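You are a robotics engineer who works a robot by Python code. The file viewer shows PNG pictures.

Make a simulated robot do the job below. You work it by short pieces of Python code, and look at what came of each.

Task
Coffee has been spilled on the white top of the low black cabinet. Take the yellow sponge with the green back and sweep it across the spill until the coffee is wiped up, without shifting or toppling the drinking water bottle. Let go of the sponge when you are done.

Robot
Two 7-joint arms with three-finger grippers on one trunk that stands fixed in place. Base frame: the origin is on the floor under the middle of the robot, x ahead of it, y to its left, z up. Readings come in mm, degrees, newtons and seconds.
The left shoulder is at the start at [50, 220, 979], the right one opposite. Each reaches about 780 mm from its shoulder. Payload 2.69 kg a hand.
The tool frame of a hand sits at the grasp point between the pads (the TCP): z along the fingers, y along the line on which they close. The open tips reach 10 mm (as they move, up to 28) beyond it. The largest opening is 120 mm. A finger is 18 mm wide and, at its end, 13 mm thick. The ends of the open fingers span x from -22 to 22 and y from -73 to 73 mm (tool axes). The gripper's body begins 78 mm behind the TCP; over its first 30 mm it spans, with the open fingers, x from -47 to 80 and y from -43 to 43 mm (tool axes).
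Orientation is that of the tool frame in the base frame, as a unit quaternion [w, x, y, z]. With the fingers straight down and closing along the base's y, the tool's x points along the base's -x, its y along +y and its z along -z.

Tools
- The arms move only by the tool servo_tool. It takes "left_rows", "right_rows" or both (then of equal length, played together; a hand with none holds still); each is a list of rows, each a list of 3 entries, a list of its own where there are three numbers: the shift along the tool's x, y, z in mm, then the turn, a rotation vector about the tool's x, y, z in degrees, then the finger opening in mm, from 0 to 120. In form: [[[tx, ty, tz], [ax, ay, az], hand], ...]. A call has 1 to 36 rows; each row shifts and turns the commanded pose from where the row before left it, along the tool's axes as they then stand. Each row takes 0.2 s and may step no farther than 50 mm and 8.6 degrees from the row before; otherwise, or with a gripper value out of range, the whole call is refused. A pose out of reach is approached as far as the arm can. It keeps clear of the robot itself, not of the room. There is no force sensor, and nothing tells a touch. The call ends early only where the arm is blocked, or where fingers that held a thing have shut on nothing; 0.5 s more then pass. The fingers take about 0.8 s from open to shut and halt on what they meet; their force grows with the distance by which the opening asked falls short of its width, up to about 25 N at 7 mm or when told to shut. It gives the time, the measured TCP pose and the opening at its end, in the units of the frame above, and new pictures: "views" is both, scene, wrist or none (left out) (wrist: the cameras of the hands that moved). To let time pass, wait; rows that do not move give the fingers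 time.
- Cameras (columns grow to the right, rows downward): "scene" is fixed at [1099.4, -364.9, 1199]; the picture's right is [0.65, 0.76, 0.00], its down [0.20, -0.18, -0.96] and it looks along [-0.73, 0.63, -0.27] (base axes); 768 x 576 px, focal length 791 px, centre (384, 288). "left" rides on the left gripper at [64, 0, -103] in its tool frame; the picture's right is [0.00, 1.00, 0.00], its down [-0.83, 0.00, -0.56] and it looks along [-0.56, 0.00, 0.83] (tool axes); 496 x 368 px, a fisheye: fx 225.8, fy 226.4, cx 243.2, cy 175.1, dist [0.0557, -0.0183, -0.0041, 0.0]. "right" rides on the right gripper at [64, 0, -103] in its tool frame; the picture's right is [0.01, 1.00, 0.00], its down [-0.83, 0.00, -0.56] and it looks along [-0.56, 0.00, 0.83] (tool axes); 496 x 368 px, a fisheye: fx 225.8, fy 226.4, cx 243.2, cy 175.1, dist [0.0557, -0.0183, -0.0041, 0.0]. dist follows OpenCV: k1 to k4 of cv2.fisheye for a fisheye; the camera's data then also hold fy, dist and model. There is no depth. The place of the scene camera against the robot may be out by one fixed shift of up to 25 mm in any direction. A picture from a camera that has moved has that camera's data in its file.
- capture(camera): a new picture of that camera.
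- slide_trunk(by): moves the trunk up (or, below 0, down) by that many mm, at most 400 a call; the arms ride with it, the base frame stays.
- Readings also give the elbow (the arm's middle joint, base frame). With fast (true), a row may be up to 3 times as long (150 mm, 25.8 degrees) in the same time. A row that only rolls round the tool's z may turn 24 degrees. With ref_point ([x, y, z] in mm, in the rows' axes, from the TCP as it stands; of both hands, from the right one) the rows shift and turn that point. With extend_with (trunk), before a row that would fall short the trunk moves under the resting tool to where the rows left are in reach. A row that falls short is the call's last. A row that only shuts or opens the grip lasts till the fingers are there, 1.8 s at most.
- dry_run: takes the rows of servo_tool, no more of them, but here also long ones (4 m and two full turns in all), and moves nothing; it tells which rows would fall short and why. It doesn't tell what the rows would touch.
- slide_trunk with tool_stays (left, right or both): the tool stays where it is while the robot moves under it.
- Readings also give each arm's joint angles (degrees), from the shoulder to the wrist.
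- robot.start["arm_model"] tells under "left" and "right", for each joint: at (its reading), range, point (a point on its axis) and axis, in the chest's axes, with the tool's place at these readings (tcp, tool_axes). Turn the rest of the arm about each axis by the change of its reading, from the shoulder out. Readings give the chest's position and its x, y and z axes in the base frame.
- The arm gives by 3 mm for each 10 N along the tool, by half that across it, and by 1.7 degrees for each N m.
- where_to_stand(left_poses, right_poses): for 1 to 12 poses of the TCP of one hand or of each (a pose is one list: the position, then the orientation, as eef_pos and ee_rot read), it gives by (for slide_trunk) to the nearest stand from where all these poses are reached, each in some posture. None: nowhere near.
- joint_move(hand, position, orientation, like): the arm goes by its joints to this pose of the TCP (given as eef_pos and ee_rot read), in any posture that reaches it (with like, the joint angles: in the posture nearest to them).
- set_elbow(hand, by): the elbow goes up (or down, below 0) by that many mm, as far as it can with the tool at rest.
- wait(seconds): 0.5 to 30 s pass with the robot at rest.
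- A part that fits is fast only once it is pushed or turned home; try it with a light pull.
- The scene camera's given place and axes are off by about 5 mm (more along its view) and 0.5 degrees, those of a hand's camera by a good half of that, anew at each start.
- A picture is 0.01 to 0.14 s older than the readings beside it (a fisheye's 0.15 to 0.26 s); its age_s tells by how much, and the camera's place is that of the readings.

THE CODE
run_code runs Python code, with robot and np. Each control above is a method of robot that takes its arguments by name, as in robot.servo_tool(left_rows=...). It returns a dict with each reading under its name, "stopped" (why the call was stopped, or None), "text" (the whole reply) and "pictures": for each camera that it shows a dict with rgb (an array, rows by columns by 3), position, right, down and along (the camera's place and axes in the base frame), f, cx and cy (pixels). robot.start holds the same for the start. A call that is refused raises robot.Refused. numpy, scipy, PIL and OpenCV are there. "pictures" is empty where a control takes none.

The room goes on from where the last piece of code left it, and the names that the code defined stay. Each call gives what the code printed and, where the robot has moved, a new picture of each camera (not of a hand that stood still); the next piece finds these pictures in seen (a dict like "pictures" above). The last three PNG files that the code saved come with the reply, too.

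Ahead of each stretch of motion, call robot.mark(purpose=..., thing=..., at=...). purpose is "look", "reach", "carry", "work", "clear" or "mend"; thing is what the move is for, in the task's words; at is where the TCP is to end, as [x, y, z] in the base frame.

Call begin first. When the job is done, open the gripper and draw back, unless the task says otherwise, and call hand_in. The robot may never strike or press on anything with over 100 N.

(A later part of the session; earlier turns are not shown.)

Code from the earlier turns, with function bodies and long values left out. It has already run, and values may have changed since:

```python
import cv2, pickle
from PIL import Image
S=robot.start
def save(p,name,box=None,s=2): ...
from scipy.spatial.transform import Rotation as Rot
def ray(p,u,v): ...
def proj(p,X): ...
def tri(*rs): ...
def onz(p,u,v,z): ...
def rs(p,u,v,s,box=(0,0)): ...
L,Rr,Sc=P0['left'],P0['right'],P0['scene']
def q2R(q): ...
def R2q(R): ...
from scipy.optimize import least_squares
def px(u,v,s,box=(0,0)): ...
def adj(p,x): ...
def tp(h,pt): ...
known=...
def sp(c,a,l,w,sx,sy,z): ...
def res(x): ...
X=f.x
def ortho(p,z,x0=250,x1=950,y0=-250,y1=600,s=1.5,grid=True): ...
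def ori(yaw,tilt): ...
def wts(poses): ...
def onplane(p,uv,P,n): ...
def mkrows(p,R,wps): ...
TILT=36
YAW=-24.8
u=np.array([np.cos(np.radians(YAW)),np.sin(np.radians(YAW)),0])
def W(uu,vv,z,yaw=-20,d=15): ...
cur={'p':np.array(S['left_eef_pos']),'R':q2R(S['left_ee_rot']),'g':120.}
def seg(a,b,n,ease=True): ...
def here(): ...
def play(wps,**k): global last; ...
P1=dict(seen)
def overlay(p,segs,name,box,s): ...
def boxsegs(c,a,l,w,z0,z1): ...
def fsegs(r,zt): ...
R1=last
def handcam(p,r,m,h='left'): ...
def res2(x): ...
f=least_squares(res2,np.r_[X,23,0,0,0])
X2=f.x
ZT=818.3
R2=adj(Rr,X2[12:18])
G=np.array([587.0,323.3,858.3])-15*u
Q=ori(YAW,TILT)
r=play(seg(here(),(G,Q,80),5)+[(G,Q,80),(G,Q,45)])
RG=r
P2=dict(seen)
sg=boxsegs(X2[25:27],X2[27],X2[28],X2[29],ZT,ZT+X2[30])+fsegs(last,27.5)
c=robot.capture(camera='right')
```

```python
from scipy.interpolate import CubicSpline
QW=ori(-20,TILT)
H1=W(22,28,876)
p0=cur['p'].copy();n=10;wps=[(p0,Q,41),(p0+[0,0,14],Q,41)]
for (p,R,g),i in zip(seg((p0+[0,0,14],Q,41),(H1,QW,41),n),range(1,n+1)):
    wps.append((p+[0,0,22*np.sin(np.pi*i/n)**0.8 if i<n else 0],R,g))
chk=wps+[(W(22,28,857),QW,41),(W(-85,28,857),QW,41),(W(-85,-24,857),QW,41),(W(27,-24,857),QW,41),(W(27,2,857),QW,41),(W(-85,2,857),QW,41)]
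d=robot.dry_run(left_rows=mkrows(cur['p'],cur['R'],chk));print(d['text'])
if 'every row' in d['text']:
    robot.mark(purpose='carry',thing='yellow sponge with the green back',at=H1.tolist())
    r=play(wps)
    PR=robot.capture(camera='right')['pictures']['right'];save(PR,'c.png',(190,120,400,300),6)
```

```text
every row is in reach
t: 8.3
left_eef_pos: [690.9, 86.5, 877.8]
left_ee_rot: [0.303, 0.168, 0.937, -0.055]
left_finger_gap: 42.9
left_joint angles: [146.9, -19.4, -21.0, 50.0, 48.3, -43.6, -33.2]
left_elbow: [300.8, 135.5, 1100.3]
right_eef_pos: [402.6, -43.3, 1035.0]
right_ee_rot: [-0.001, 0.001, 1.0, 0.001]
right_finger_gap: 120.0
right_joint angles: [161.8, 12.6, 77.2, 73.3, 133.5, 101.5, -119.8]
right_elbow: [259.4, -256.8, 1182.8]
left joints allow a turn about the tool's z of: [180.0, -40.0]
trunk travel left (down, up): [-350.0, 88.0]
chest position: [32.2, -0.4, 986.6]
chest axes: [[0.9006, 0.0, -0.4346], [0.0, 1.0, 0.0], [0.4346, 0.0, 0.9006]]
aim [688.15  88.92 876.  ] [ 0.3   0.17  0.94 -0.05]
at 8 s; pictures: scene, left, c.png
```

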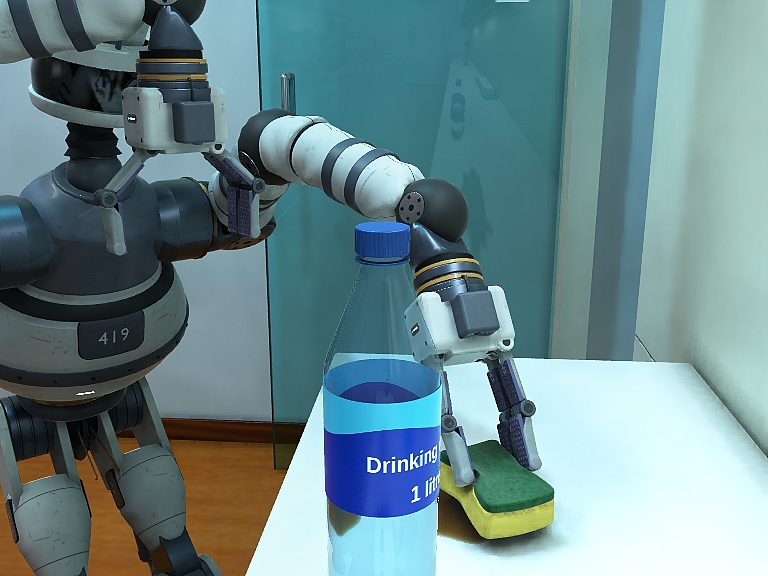

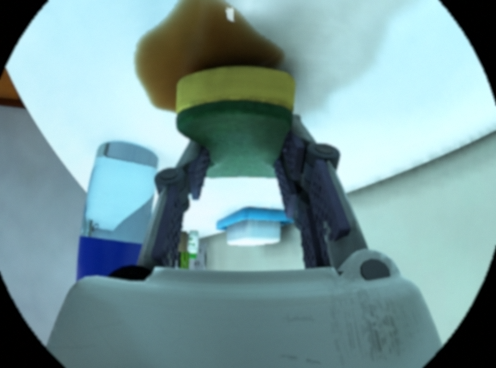

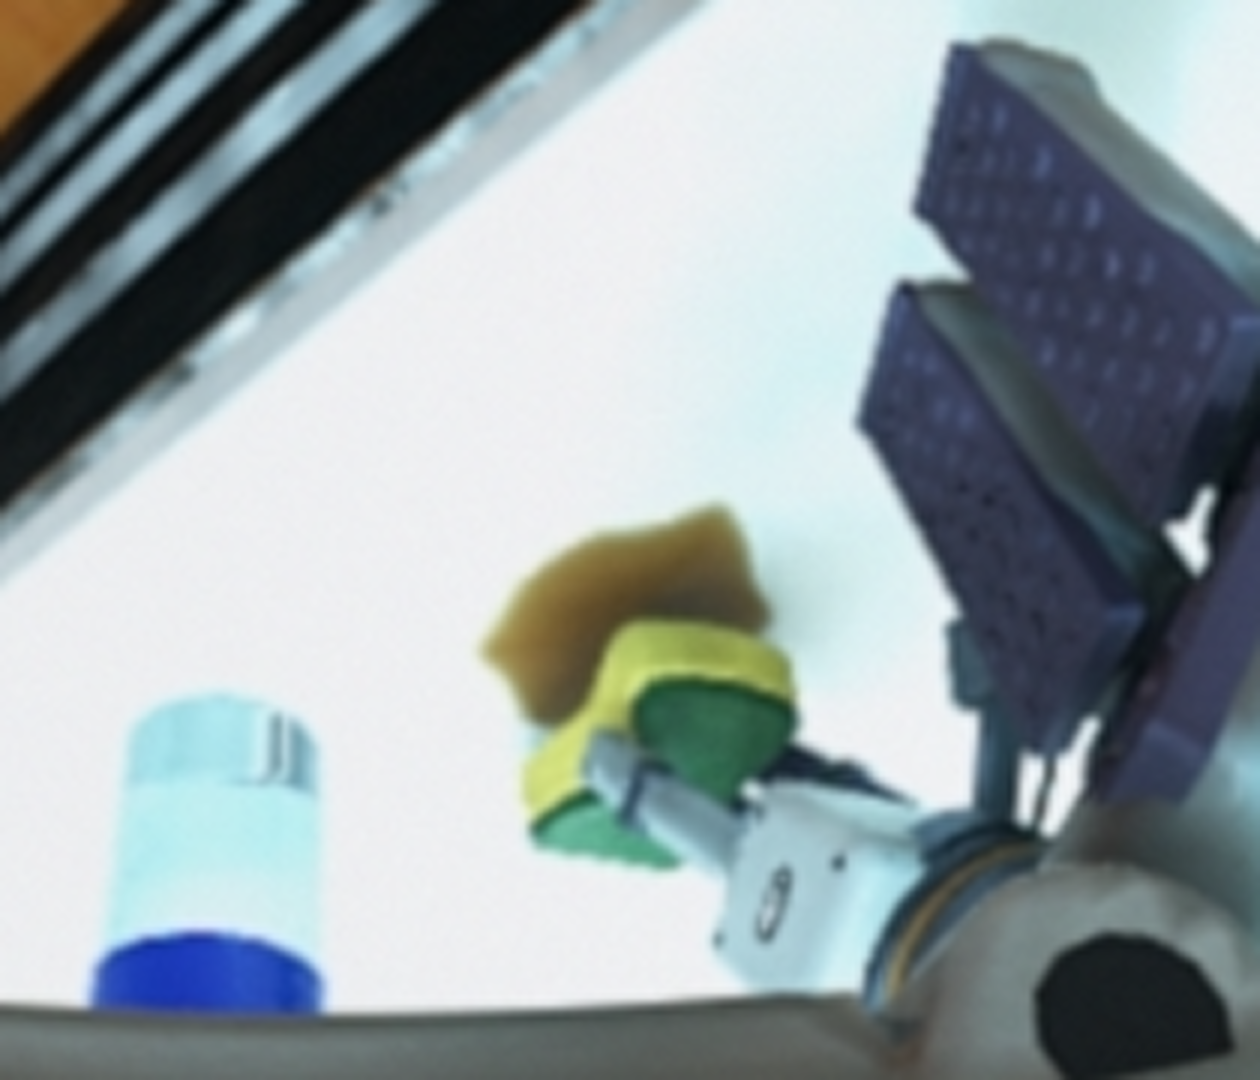

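```python
P3=dict(seen);R3=last
def heldsegs(r):
    t=np.array(r['left_eef_pos']);R=q2R(r['left_ee_rot']);t0=np.array(RG['left_eef_pos']);R0=q2R(RG['left_ee_rot'])
    T=lambda p:t+R.apply(R0.inv().apply(p-t0))
    return [(T(a),T(b)) for a,b in boxsegs(X2[25:27],X2[27],X2[28],X2[29],ZT,ZT+X2[30])]
def circ(c,rad,z):
    P=[np.array([c[0]+rad*np.cos(a),c[1]+rad*np.sin(a),z]) for a in np.linspace(0,2*np.pi,25)];return list(zip(P[:-1],P[1:]))
sg=heldsegs(last)+circ((741,-77),38,ZT)
l3=handcam(P3['left'],last,X2[6:12])
overlay(l3,sg,'a.png',(60,0,360,230),5)
overlay(adj(P3['scene'],X2[:6]),sg,'b.png',(410,410,580,570),7)
Image.fromarray(np.vstack([ortho(l3,ZT,560,800,-130,180,2.5),ortho(R2,ZT,560,800,-130,180,2.5)])).save('c.png')
```

```text
at 8 s; pictures: a.png, b.png, c.png
```

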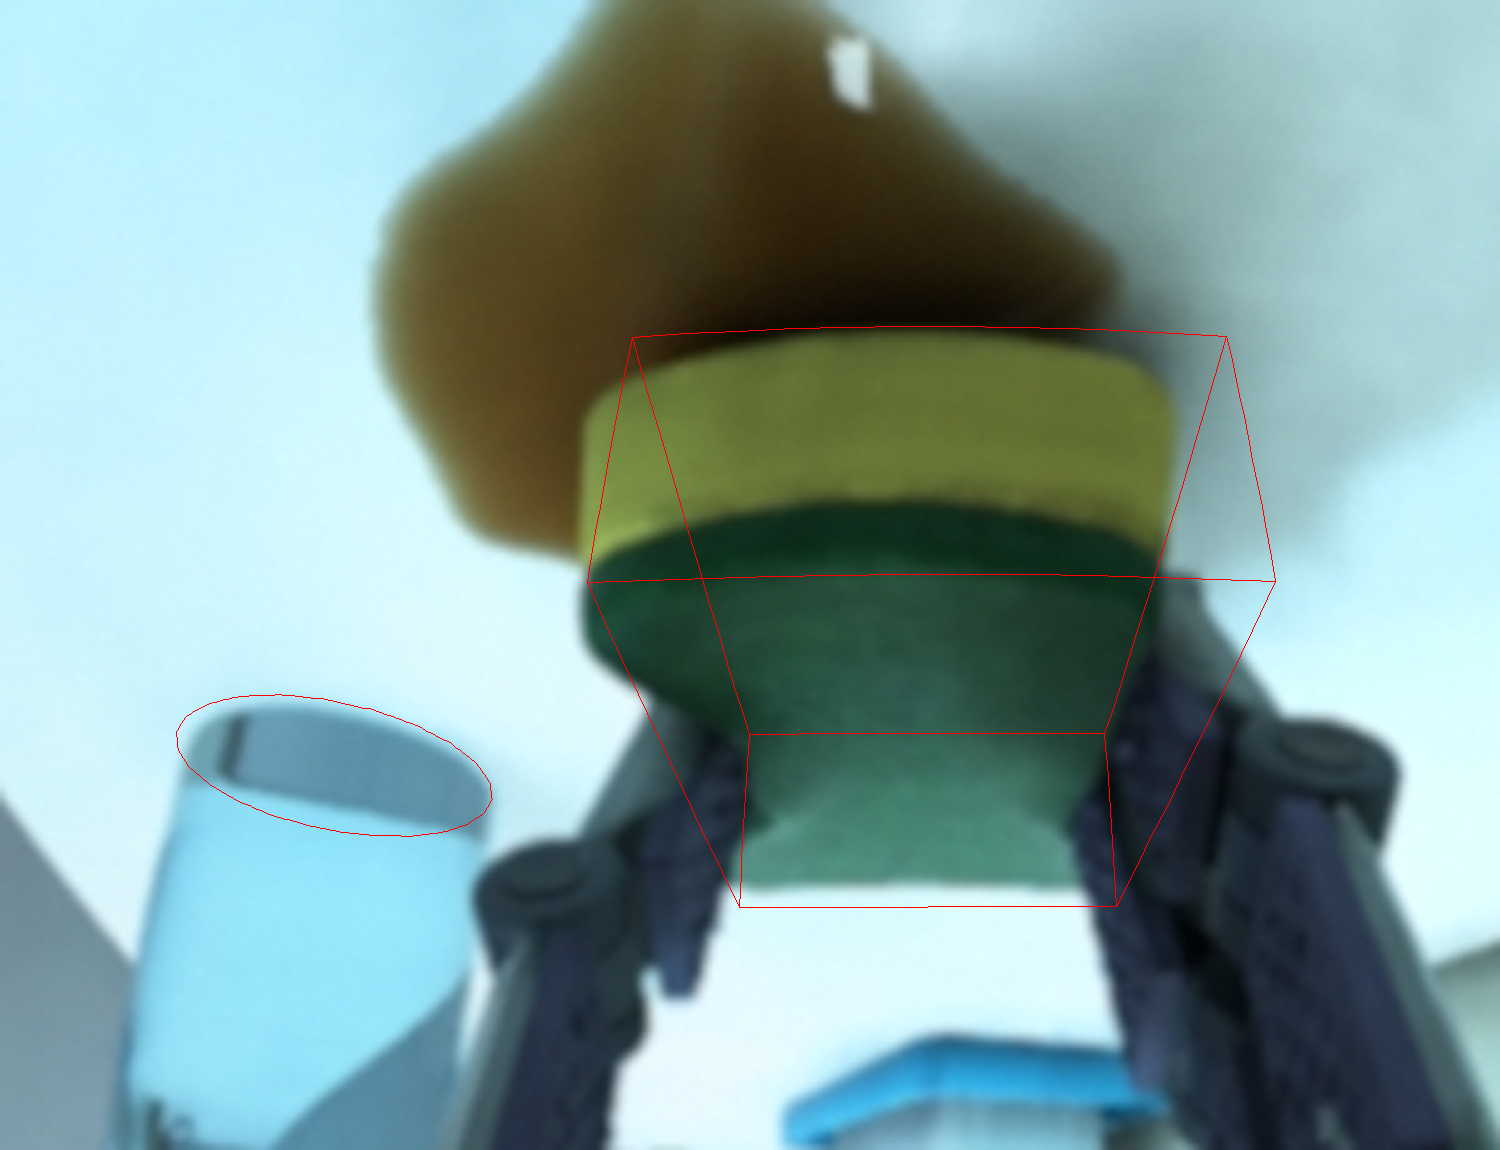

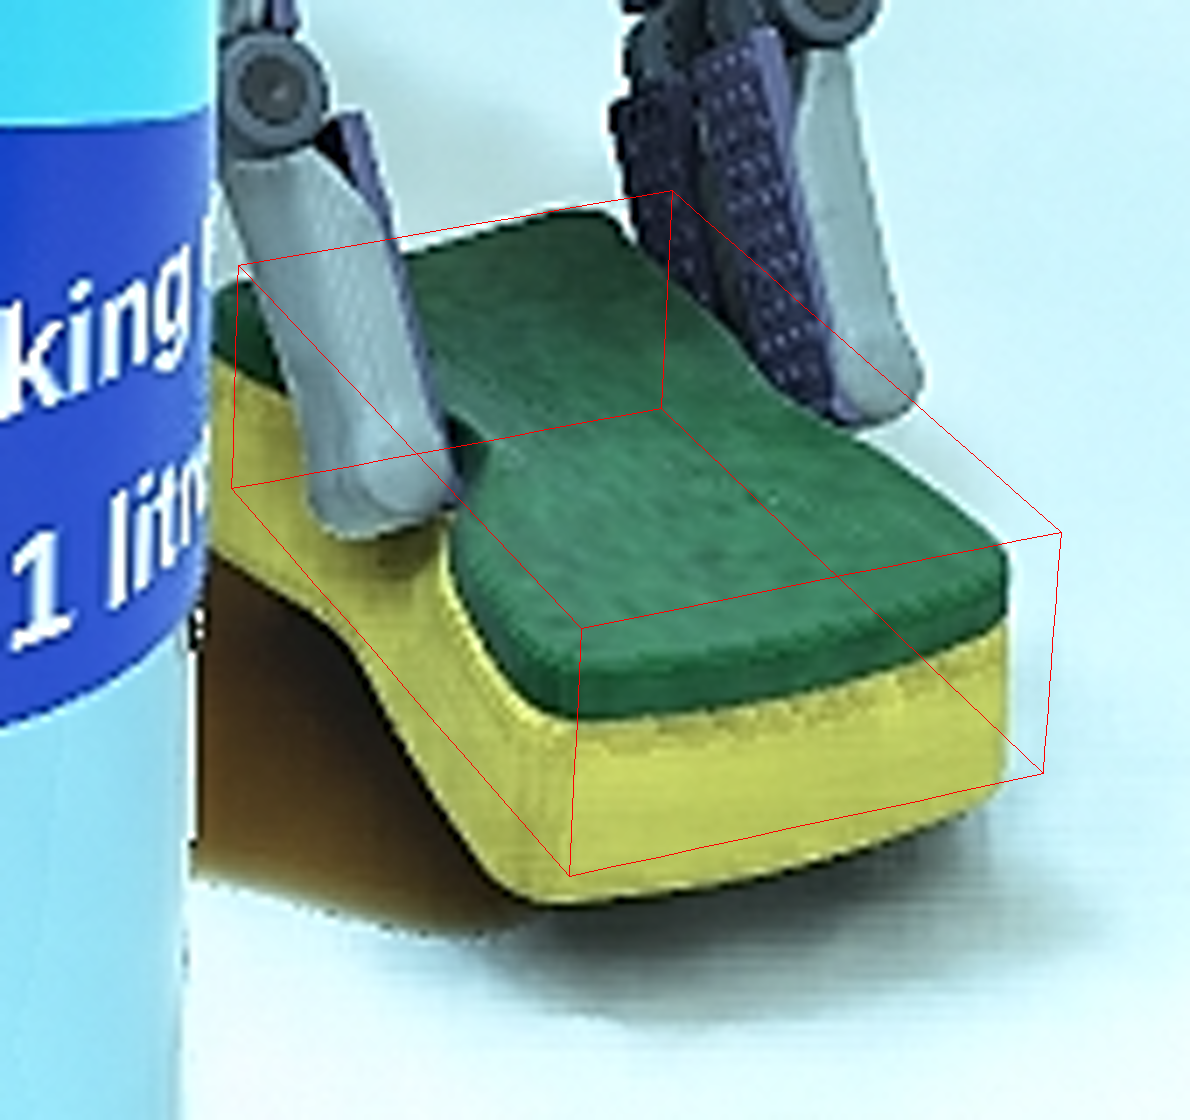

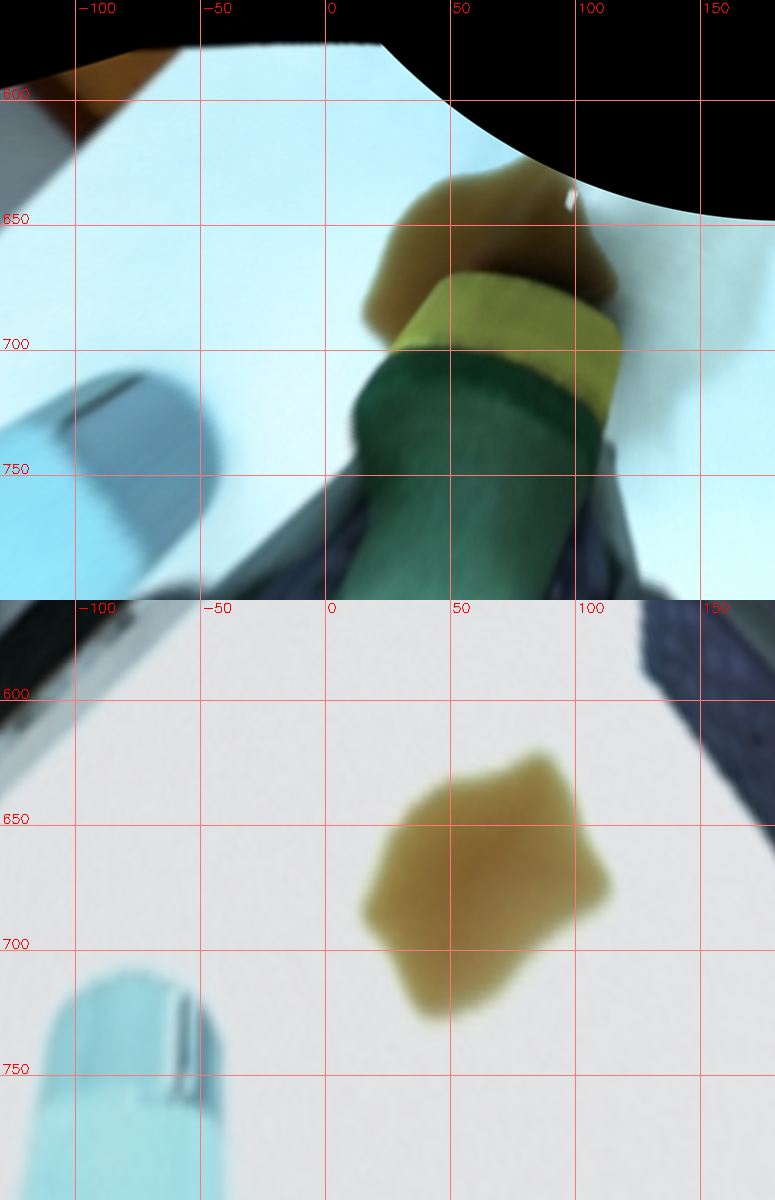

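```python
ZW=857.5
def K(uu,vv,z=None): return (W(uu,vv,ZW if z is None else z),QW,41)
robot.mark(purpose='work',thing='spilled coffee',at=W(-90,32,ZW).tolist())
r=play(seg(here(),K(20,32),3)+seg(K(20,32),K(-90,32),8))
PR=robot.capture(camera='right')['pictures']['right'];save(PR,'c.png',(190,120,400,300),6)
```

```text
t: 10.9
left_eef_pos: [584.4, 128.4, 861.5]
left_ee_rot: [0.309, 0.164, 0.935, -0.055]
left_finger_gap: 43.2
left_joint angles: [169.8, -6.1, 2.9, 95.6, 42.7, -16.2, -50.9]
left_elbow: [244.4, 187.7, 1195.9]
right_eef_pos: [402.6, -43.5, 1034.9]
right_ee_rot: [-0.001, 0.001, 1.0, 0.001]
right_finger_gap: 120.0
right_joint angles: [161.8, 12.6, 77.2, 73.3, 133.5, 101.5, -119.8]
right_elbow: [259.4, -256.8, 1182.8]
left joints allow a turn about the tool's z of: [210.0, -240.0]
trunk travel left (down, up): [-350.0, 88.0]
chest position: [32.2, -0.6, 986.6]
chest axes: [[0.9006, 0.0001, -0.4347], [0.0, 1.0, 0.0002], [0.4347, -0.0002, 0.9006]]
aim [584.28 130.98 857.5 ] [ 0.3   0.17  0.94 -0.05]
at 11 s; pictures: scene, left, c.png
```

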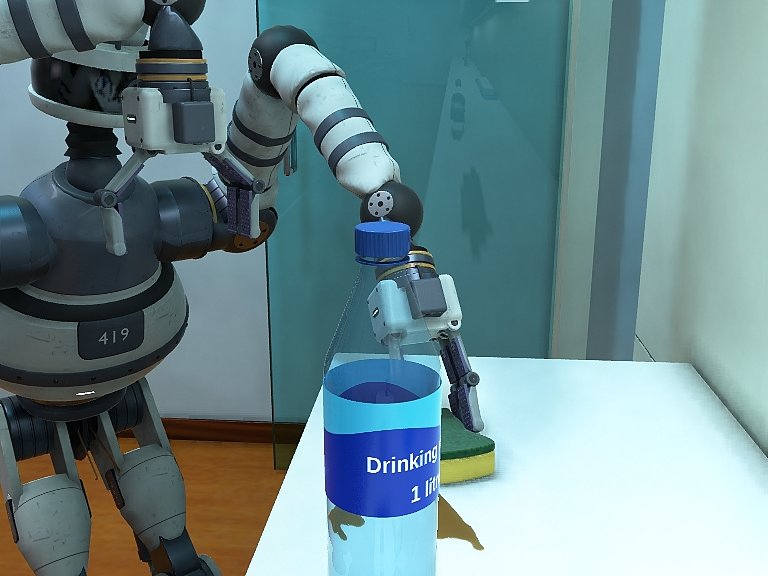

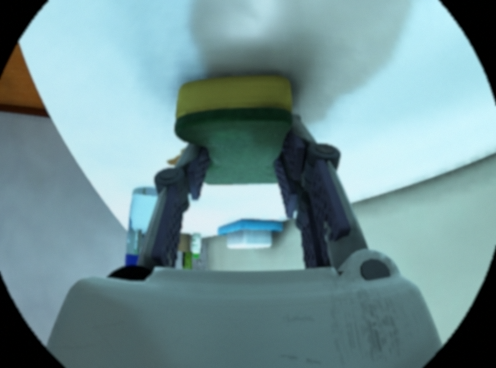

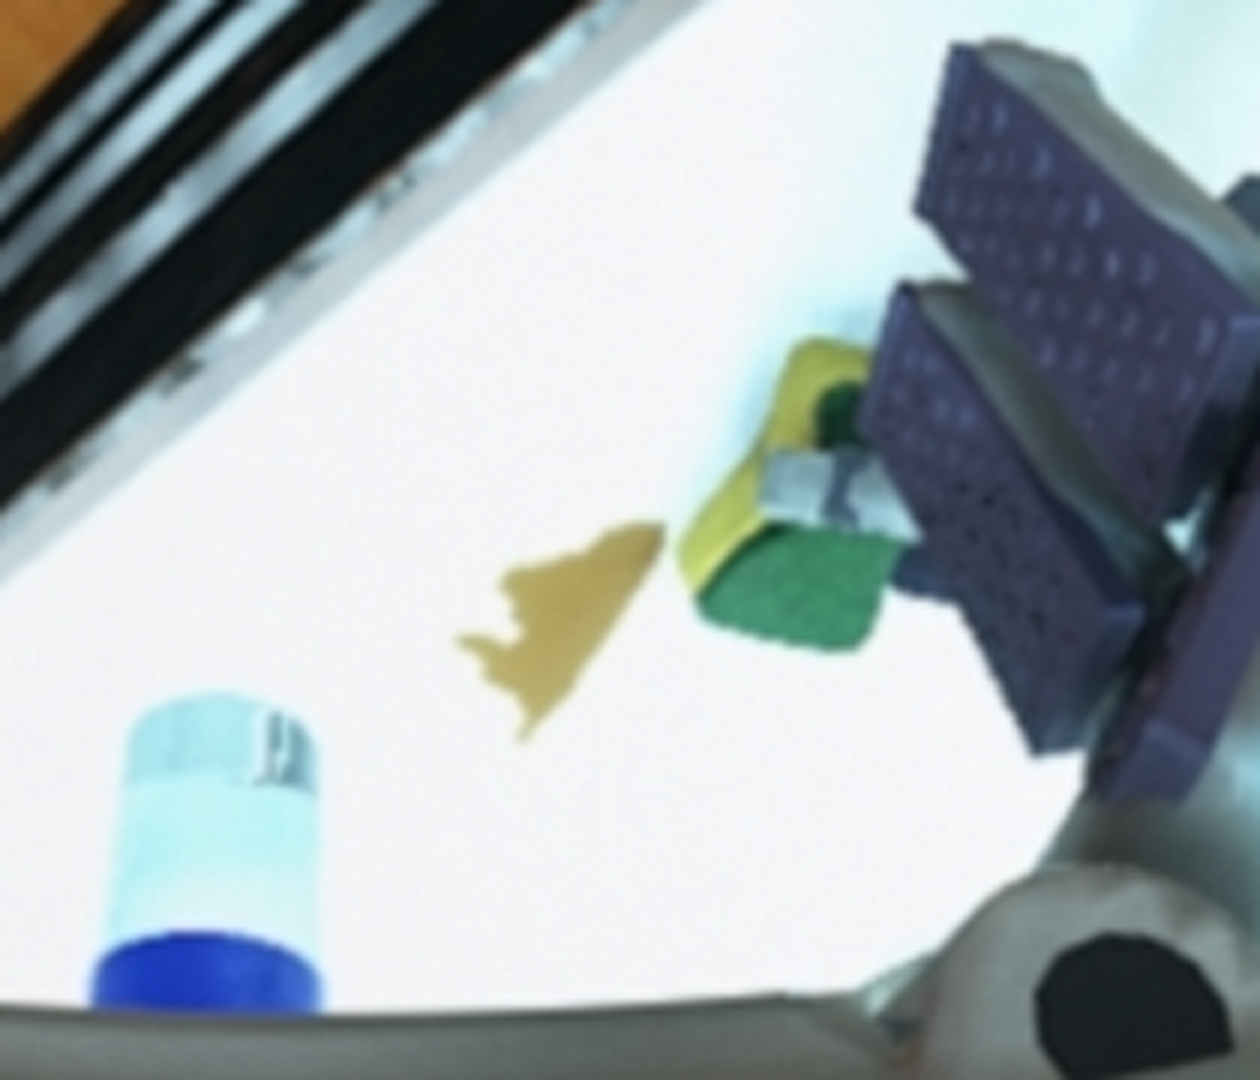

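```python
a=np.radians(-20);U=np.array([[np.cos(a),np.sin(a)],[-np.sin(a),np.cos(a)]])
def ouv(p,u0=-150,u1=130,v0=-160,v1=120,s=3):
    us=np.arange(u0,u1,1/s);vs=np.arange(v0,v1,1/s)
    Gd=np.stack(np.meshgrid(us,vs,indexing='ij'),-1)@U+[672,65]
    uv=proj(p,np.concatenate([Gd,np.full(Gd.shape[:2]+(1,),ZT)],-1)).astype(np.float32)
    im=cv2.remap(p['rgb'],uv[...,0],uv[...,1],cv2.INTER_CUBIC)
    for x in range(int(np.ceil(u0/25))*25,u1,25):
        for y in range(int(np.ceil(v0/25))*25,v1,25):
            cv2.circle(im,(int((y-v0)*s),int((x-u0)*s)),1,(255,0,0),-1);cv2.putText(im,str(y),(int((y-v0)*s)-10,12),0,.4,(255,0,0),1)
        cv2.putText(im,str(x),(2,int((x-u0)*s)+4),0,.4,(255,0,0),1)
    return im
def rcam(p): q=dict(R2);q['rgb']=p['rgb'];return q
PR=robot.capture(camera='right')['pictures']['right']
Image.fromarray(np.hstack([ouv(rcam(PR)),ouv(adj(seen['scene'],X2[:6]))])).save('a.png')
print('bottle uv',(np.array([743,-77])-[672,65])@U.T)
for uu,vv in[(28,-24),(32,-24),(36,-24),(32,-28)]:
    chk=[K(-88,30,874),K(uu,vv,874),K(uu,vv),K(0,vv-3),K(-90,vv)]
    print(uu,vv,robot.dry_run(left_rows=mkrows(cur['p'],cur['R'],chk))['text'])
```

```text
bottle uv [ 115.29 -109.15]
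28 -24 every row is in reach
32 -24 every row is in reach
36 -24 every row is in reach
32 -28 every row is in reach
at 11 s; pictures: scene, a.png
```

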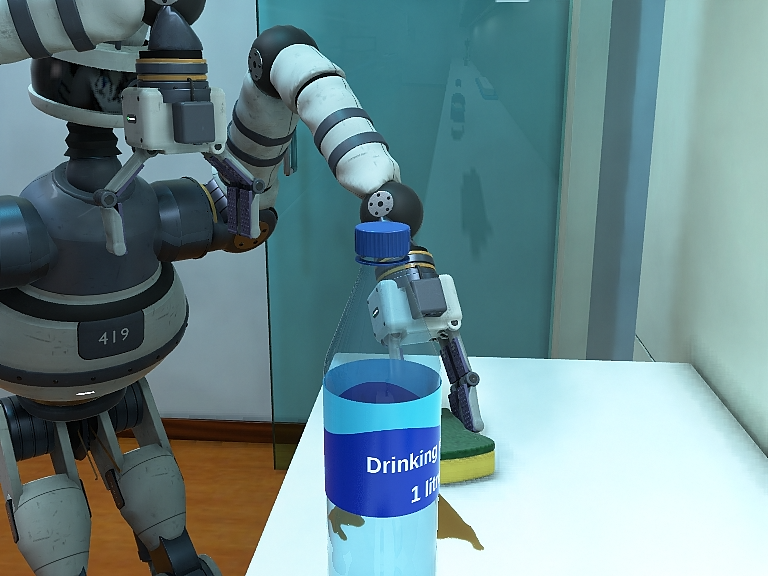

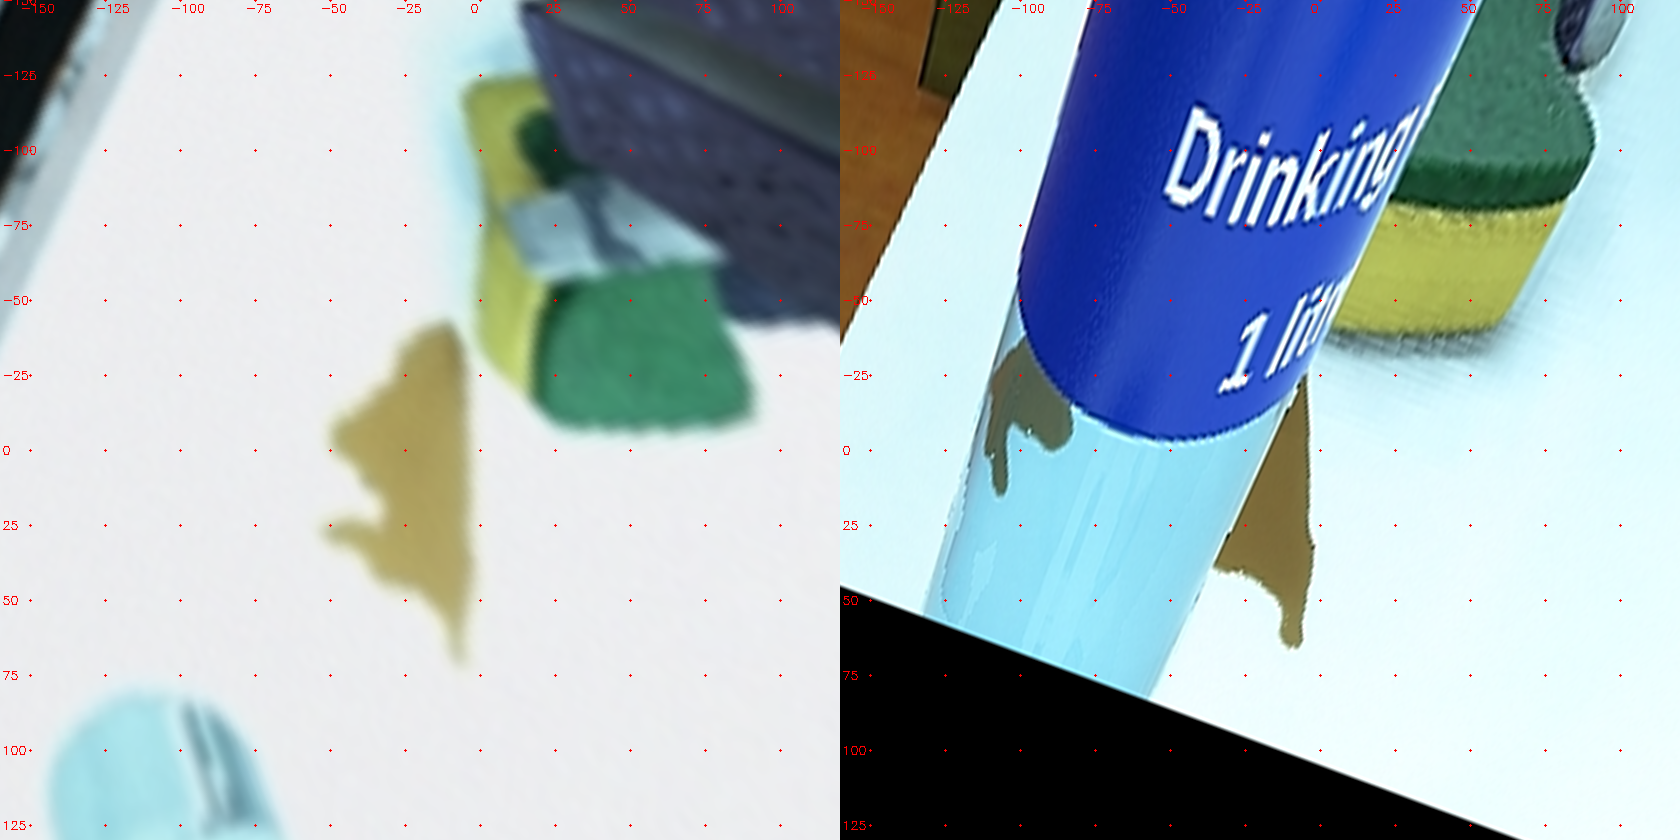

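```python
wps=[K(-88,31,868),K(-72,24,879),K(-45,13,883),K(-15,2,883),K(12,-8,881),K(28,-13,875),K(32,-14,865),K(32,-14),K(28,-18),K(19,-22),K(7,-24),K(-8,-24),K(-24,-23),K(-40,-21),K(-56,-19),K(-72,-17),K(-86,-16),K(-96,-15)]
d=robot.dry_run(left_rows=mkrows(cur['p'],cur['R'],wps));print(d['text'])
if 'every row' in d['text']:
    robot.mark(purpose='work',thing='spilled coffee',at=wps[-1][0].tolist())
    r=play(wps)
    PR=robot.capture(camera='right')['pictures']['right'];PS=robot.capture(camera='scene')['pictures']['scene']
    Image.fromarray(np.hstack([ouv(rcam(PR)),ouv(adj(PS,X2[:6]))])).save('a.png')
```

```text
every row is in reach
t: 15.0
left_eef_pos: [564.5, 84.4, 860.9]
left_ee_rot: [0.308, 0.163, 0.936, -0.053]
left_finger_gap: 42.8
left_joint angles: [169.6, 1.0, 18.7, 99.0, -32.6, -12.1, 21.1]
left_elbow: [242.2, 213.7, 1198.7]
right_eef_pos: [402.5, -43.4, 1035.0]
right_ee_rot: [-0.001, 0.001, 1.0, 0.001]
right_finger_gap: 120.0
right_joint angles: [161.7, 12.6, 77.1, 73.4, 133.5, 101.4, -119.8]
right_elbow: [258.5, -257.0, 1184.2]
left joints allow a turn about the tool's z of: [220.0, -150.0]
trunk travel left (down, up): [-350.0, 88.0]
chest position: [33.6, 0.9, 988.2]
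chest axes: [[0.9012, 0.0001, -0.4334], [0.0, 1.0, 0.0002], [0.4334, -0.0002, 0.9012]]
aim [562.56  88.87 857.5 ] [ 0.3   0.17  0.94 -0.05]
at 15 s; pictures: scene, left, a.png
```

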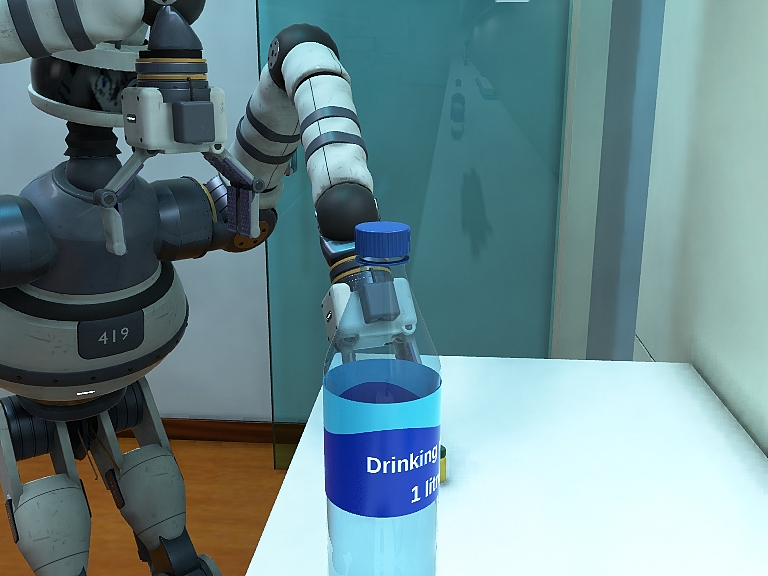

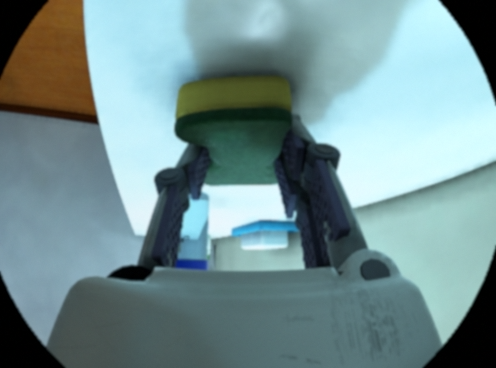

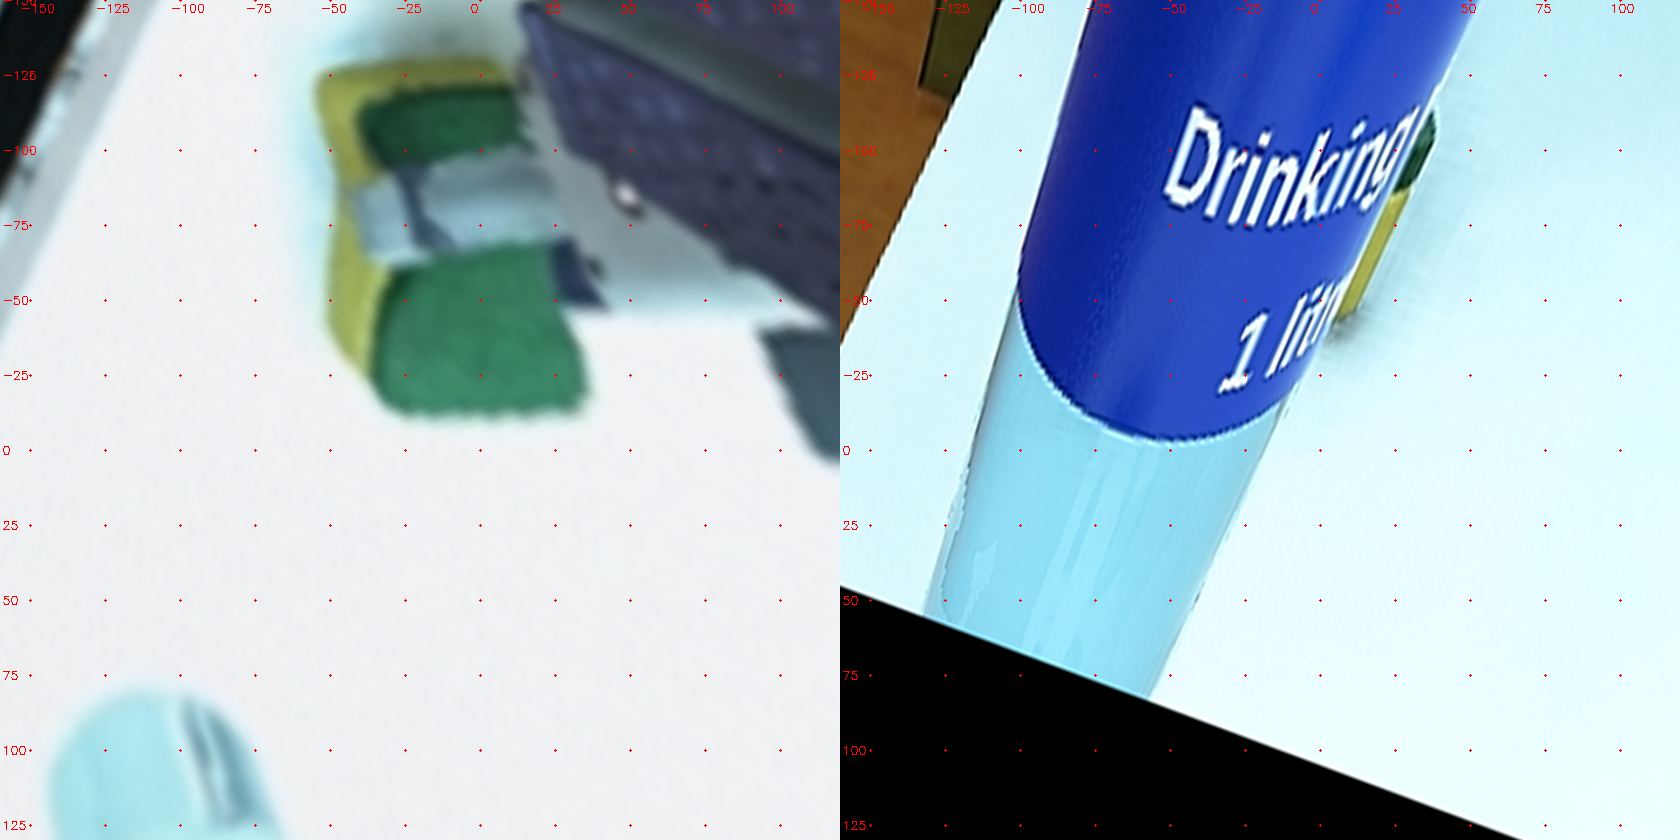

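```python
HG=G+[0,0,20]
p0=cur['p'].copy();n=9;wps=[(p0+[0,0,15],QW,41)]
for (p,R,g),i in zip(seg((p0+[0,0,15],QW,41),(HG,Q,41),n),range(1,n+1)):
    wps.append((p+[0,0,20*np.sin(np.pi*i/n)**0.8 if i<n else 0],R,g))
d=robot.dry_run(left_rows=mkrows(cur['p'],cur['R'],wps));print(d['text'])
if 'every row' in d['text']:
    robot.mark(purpose='carry',thing='yellow sponge with the green back',at=G.tolist())
    r=play(wps)
    PR=robot.capture(camera='right')['pictures']['right'];PS=robot.capture(camera='scene')['pictures']['scene']
    im=np.hstack([ouv(rcam(PR)),ouv(adj(PS,X2[:6]))])
    Image.fromarray(im).save('a.png')
    Image.fromarray(np.clip((im.astype(int)-195)*4,0,255).astype(np.uint8)).save('b.png')
```

```text
every row is in reach
t: 17.5
left_eef_pos: [574.4, 329.6, 880.1]
left_ee_rot: [0.304, 0.204, 0.928, -0.067]
left_finger_gap: 42.6
left_joint angles: [165.1, 50.7, 29.8, 87.4, -52.0, -39.8, -12.2]
left_elbow: [197.3, 434.5, 1110.0]
right_eef_pos: [402.4, -43.3, 1035.2]
right_ee_rot: [-0.001, 0.001, 1.0, 0.001]
right_finger_gap: 120.0
right_joint angles: [161.7, 12.6, 77.2, 73.4, 133.5, 101.5, -119.8]
right_elbow: [258.5, -257.0, 1184.2]
left joints allow a turn about the tool's z of: [170.0, -190.0]
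trunk travel left (down, up): [-350.0, 88.0]
chest position: [33.6, 1.0, 987.8]
chest axes: [[0.9008, 0.0001, -0.4342], [0.0, 1.0, 0.0001], [0.4342, -0.0001, 0.9008]]
aim [573.38 329.59 878.3 ] [ 0.3   0.2   0.93 -0.07]
at 18 s; pictures: scene, left, a.png, b.png
```

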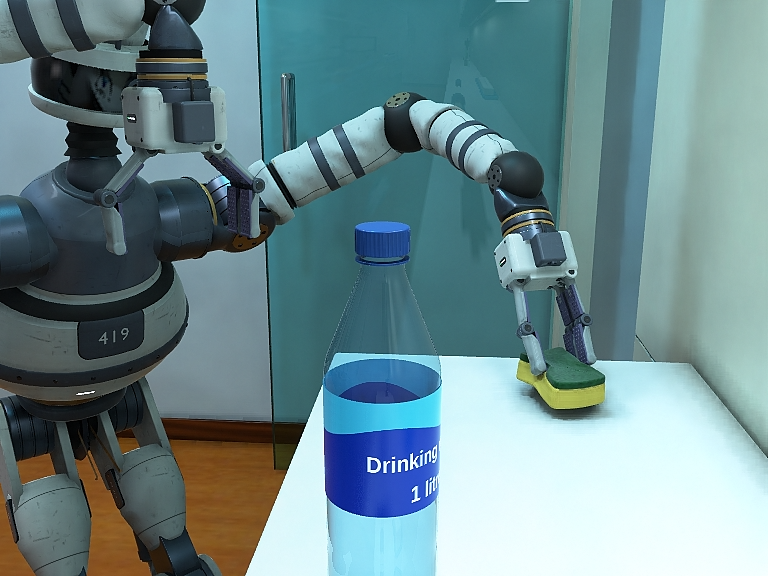

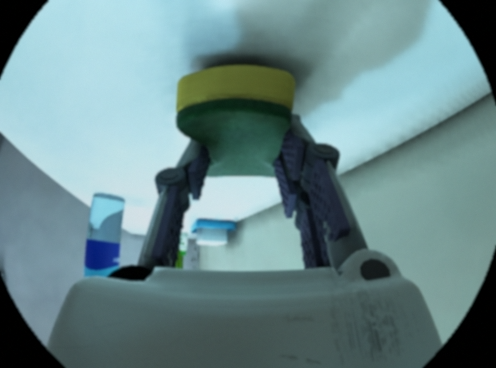

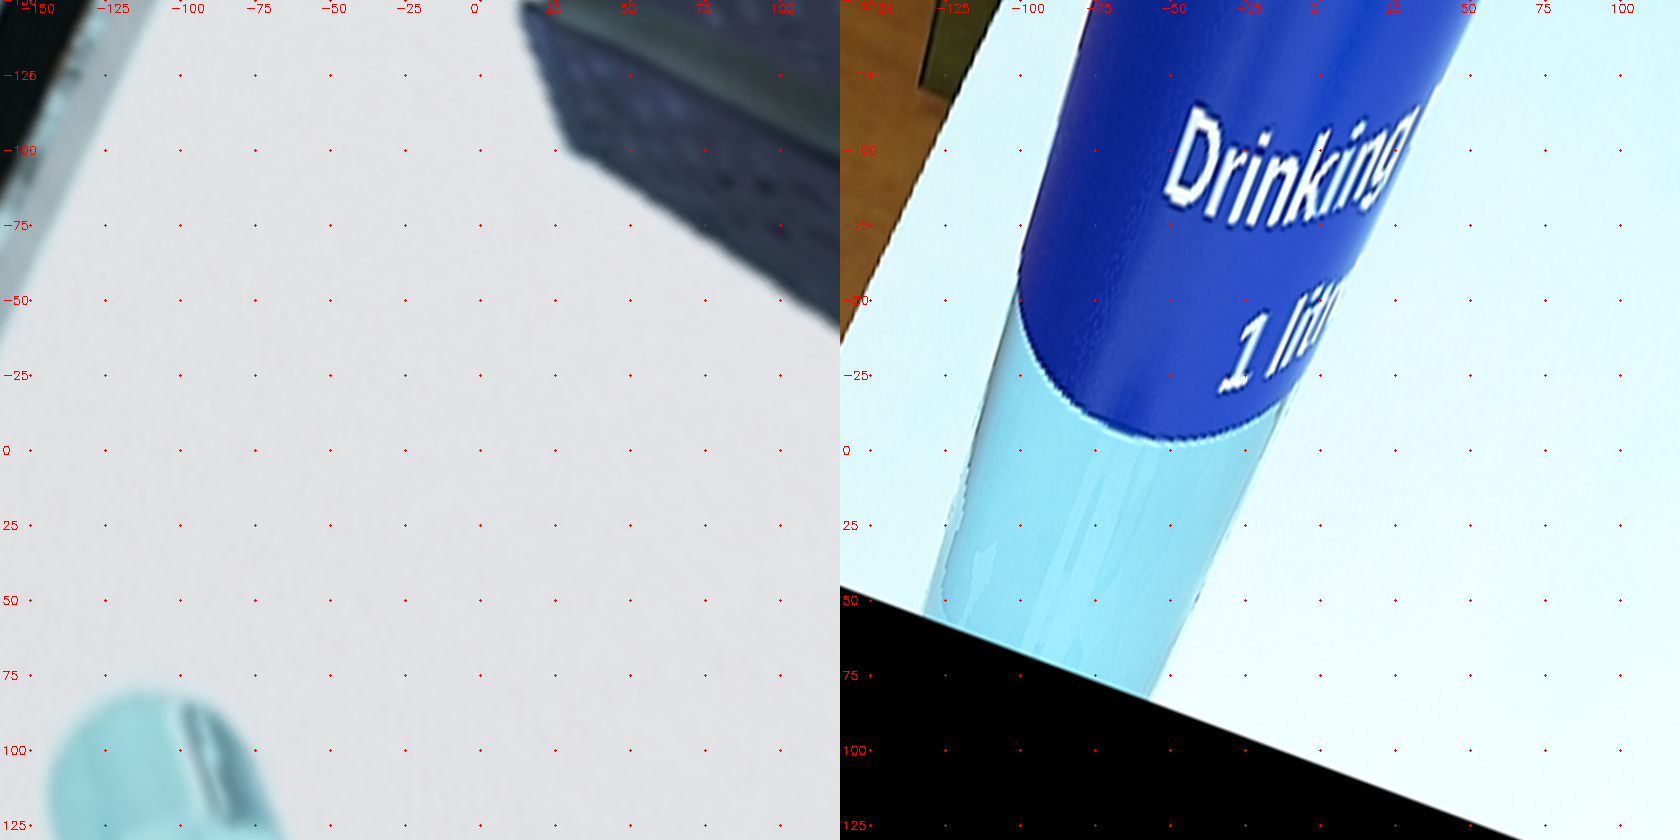

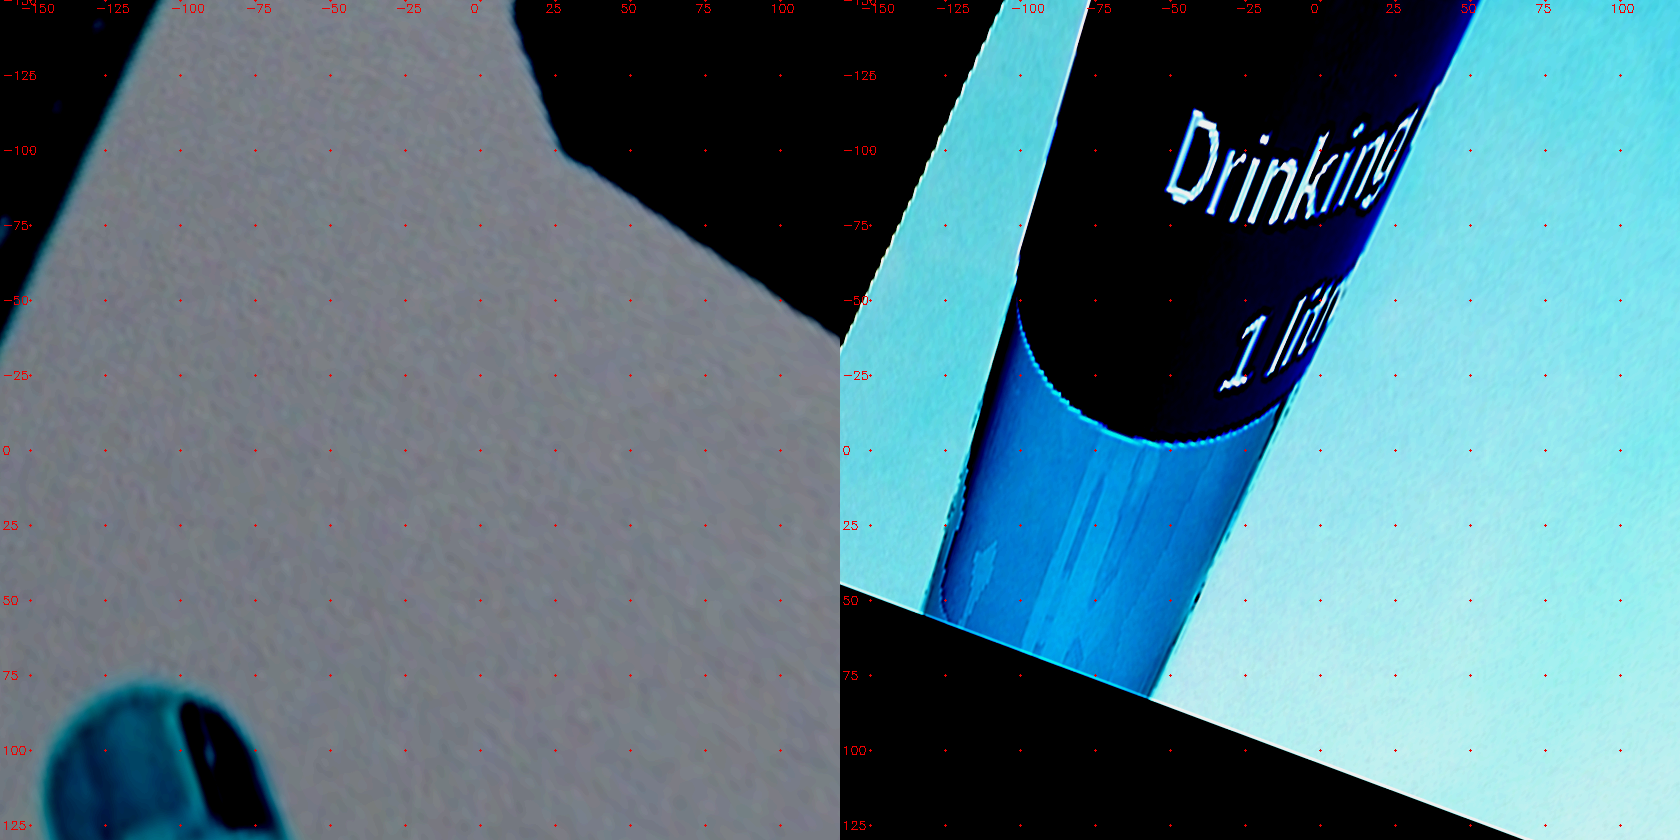

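```python
D=G+[0,0,1.5];E=D+[0,0,120]-55*u
w1=seg(here(),(D,Q,41),3)
w2=[(D,Q,92)]+seg((D,Q,92),(E,Q,120),6)
d=robot.dry_run(left_rows=mkrows(cur['p'],cur['R'],w1+w2));print(d['text'])
if 'every row' in d['text']:
    robot.mark(purpose='carry',thing='yellow sponge with the green back',at=D.tolist())
    r=play(w1)
    if not r['stopped']:
        robot.mark(purpose='clear',thing='yellow sponge with the green back',at=E.tolist())
        r=play(w2)
    PR=robot.capture(camera='right')['pictures']['right'];PS=robot.capture(camera='scene')['pictures']['scene']
    save(PR,'a.png',None,2)
    Image.fromarray(np.clip(np.abs(PS['rgb'].astype(int)-Sc['rgb'])*3,0,255).astype(np.uint8)).save('b.png')
```

```text
every row is in reach
t: 18.4
left_eef_pos: [573.2, 328.2, 863.0]
left_ee_rot: [0.305, 0.203, 0.928, -0.065]
left_finger_gap: 42.8
left_joint angles: [163.7, 50.9, 28.8, 88.6, -52.9, -36.8, -11.8]
left_elbow: [197.9, 435.7, 1108.0]
right_eef_pos: [402.1, -43.3, 1035.3]
right_ee_rot: [-0.001, 0.001, 1.0, 0.001]
right_finger_gap: 120.0
right_joint angles: [161.7, 12.6, 77.2, 73.4, 133.5, 101.4, -119.8]
right_elbow: [258.5, -257.0, 1184.2]
left joints allow a turn about the tool's z of: [170.0, -210.0]
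trunk travel left (down, up): [-350.0, 88.0]
chest position: [33.4, 1.0, 987.9]
chest axes: [[0.901, 0.0, -0.4338], [0.0, 1.0, 0.0001], [0.4338, -0.0001, 0.901]]
aim [573.38 329.59 859.8 ] [ 0.3   0.2   0.93 -0.07]
t: 20.9
left_eef_pos: [521.8, 350.5, 982.8]
left_ee_rot: [0.304, 0.207, 0.927, -0.067]
left_finger_gap: 119.3
left_joint angles: [167.6, 64.5, 55.6, 89.6, -67.3, -67.6, -4.2]
left_elbow: [155.9, 474.4, 1084.0]
right_eef_pos: [402.5, -43.2, 1035.3]
right_ee_rot: [-0.001, 0.001, 1.0, 0.001]
right_finger_gap: 120.0
right_joint angles: [161.7, 12.6, 77.2, 73.4, 133.5, 101.4, -119.8]
right_elbow: [258.5, -257.0, 1184.2]
left joints allow a turn about the tool's z of: [170.0, -170.0]
trunk travel left (down, up): [-350.0, 88.0]
chest position: [33.7, 1.1, 988.0]
chest axes: [[0.901, 0.0, -0.4339], [0.0, 1.0, 0.0], [0.4339, 0.0, 0.901]]
aim [523.46 352.66 979.8 ] [ 0.3   0.2   0.93 -0.07]
at 21 s; pictures: scene, left, a.png, b.png
```

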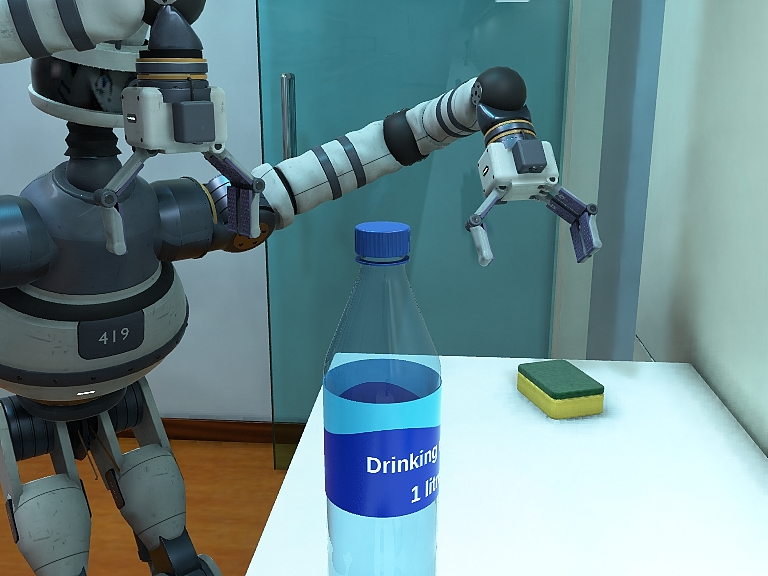

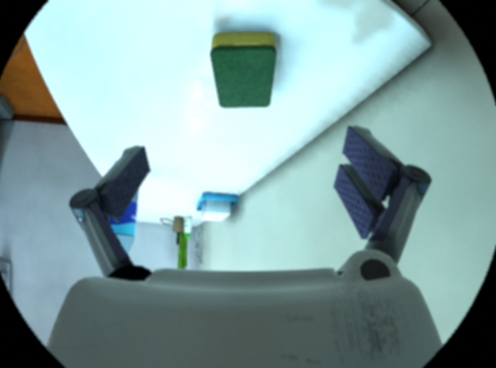

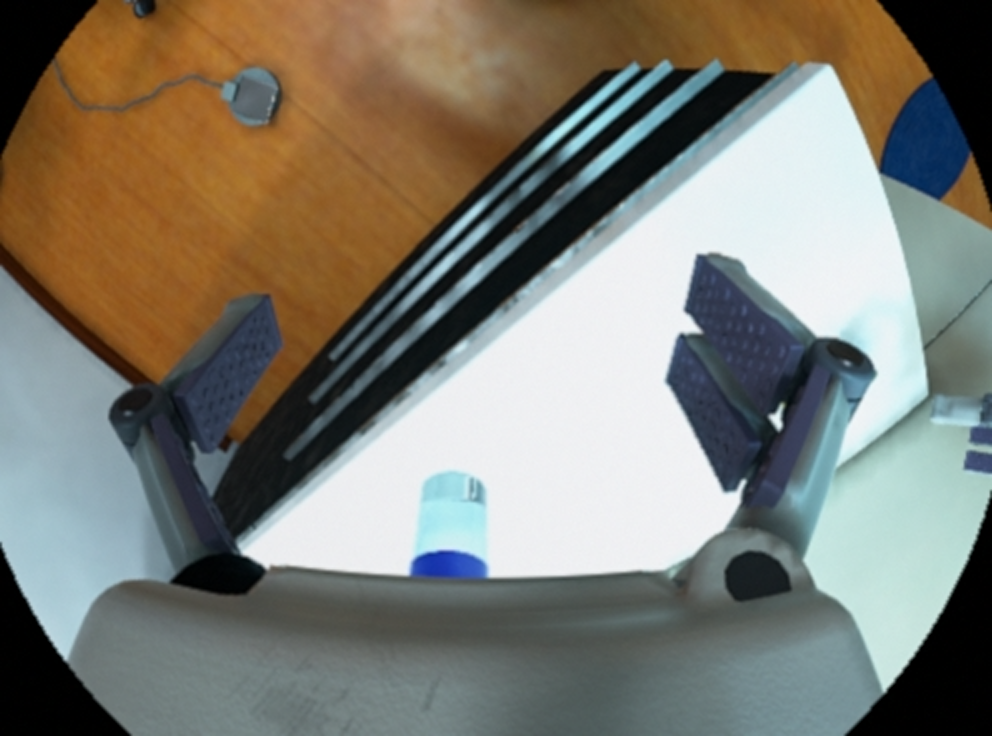

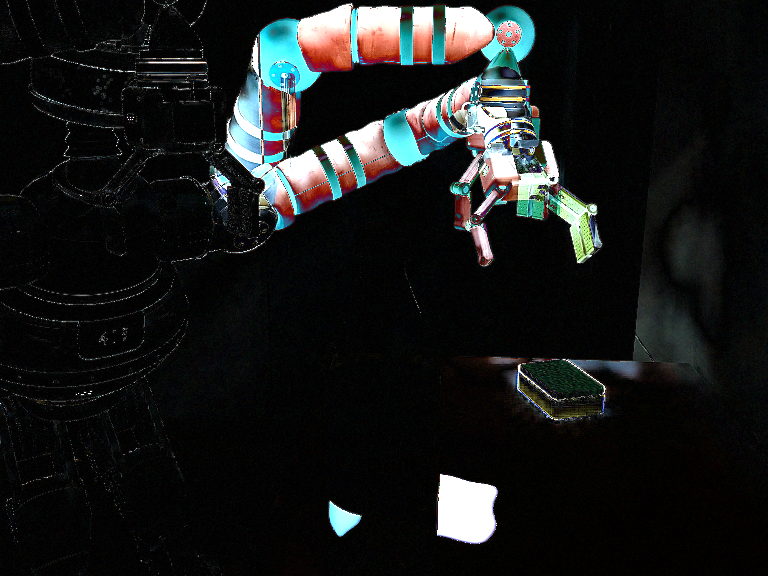

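Request:
hand_in()

```text
Handed in.
```

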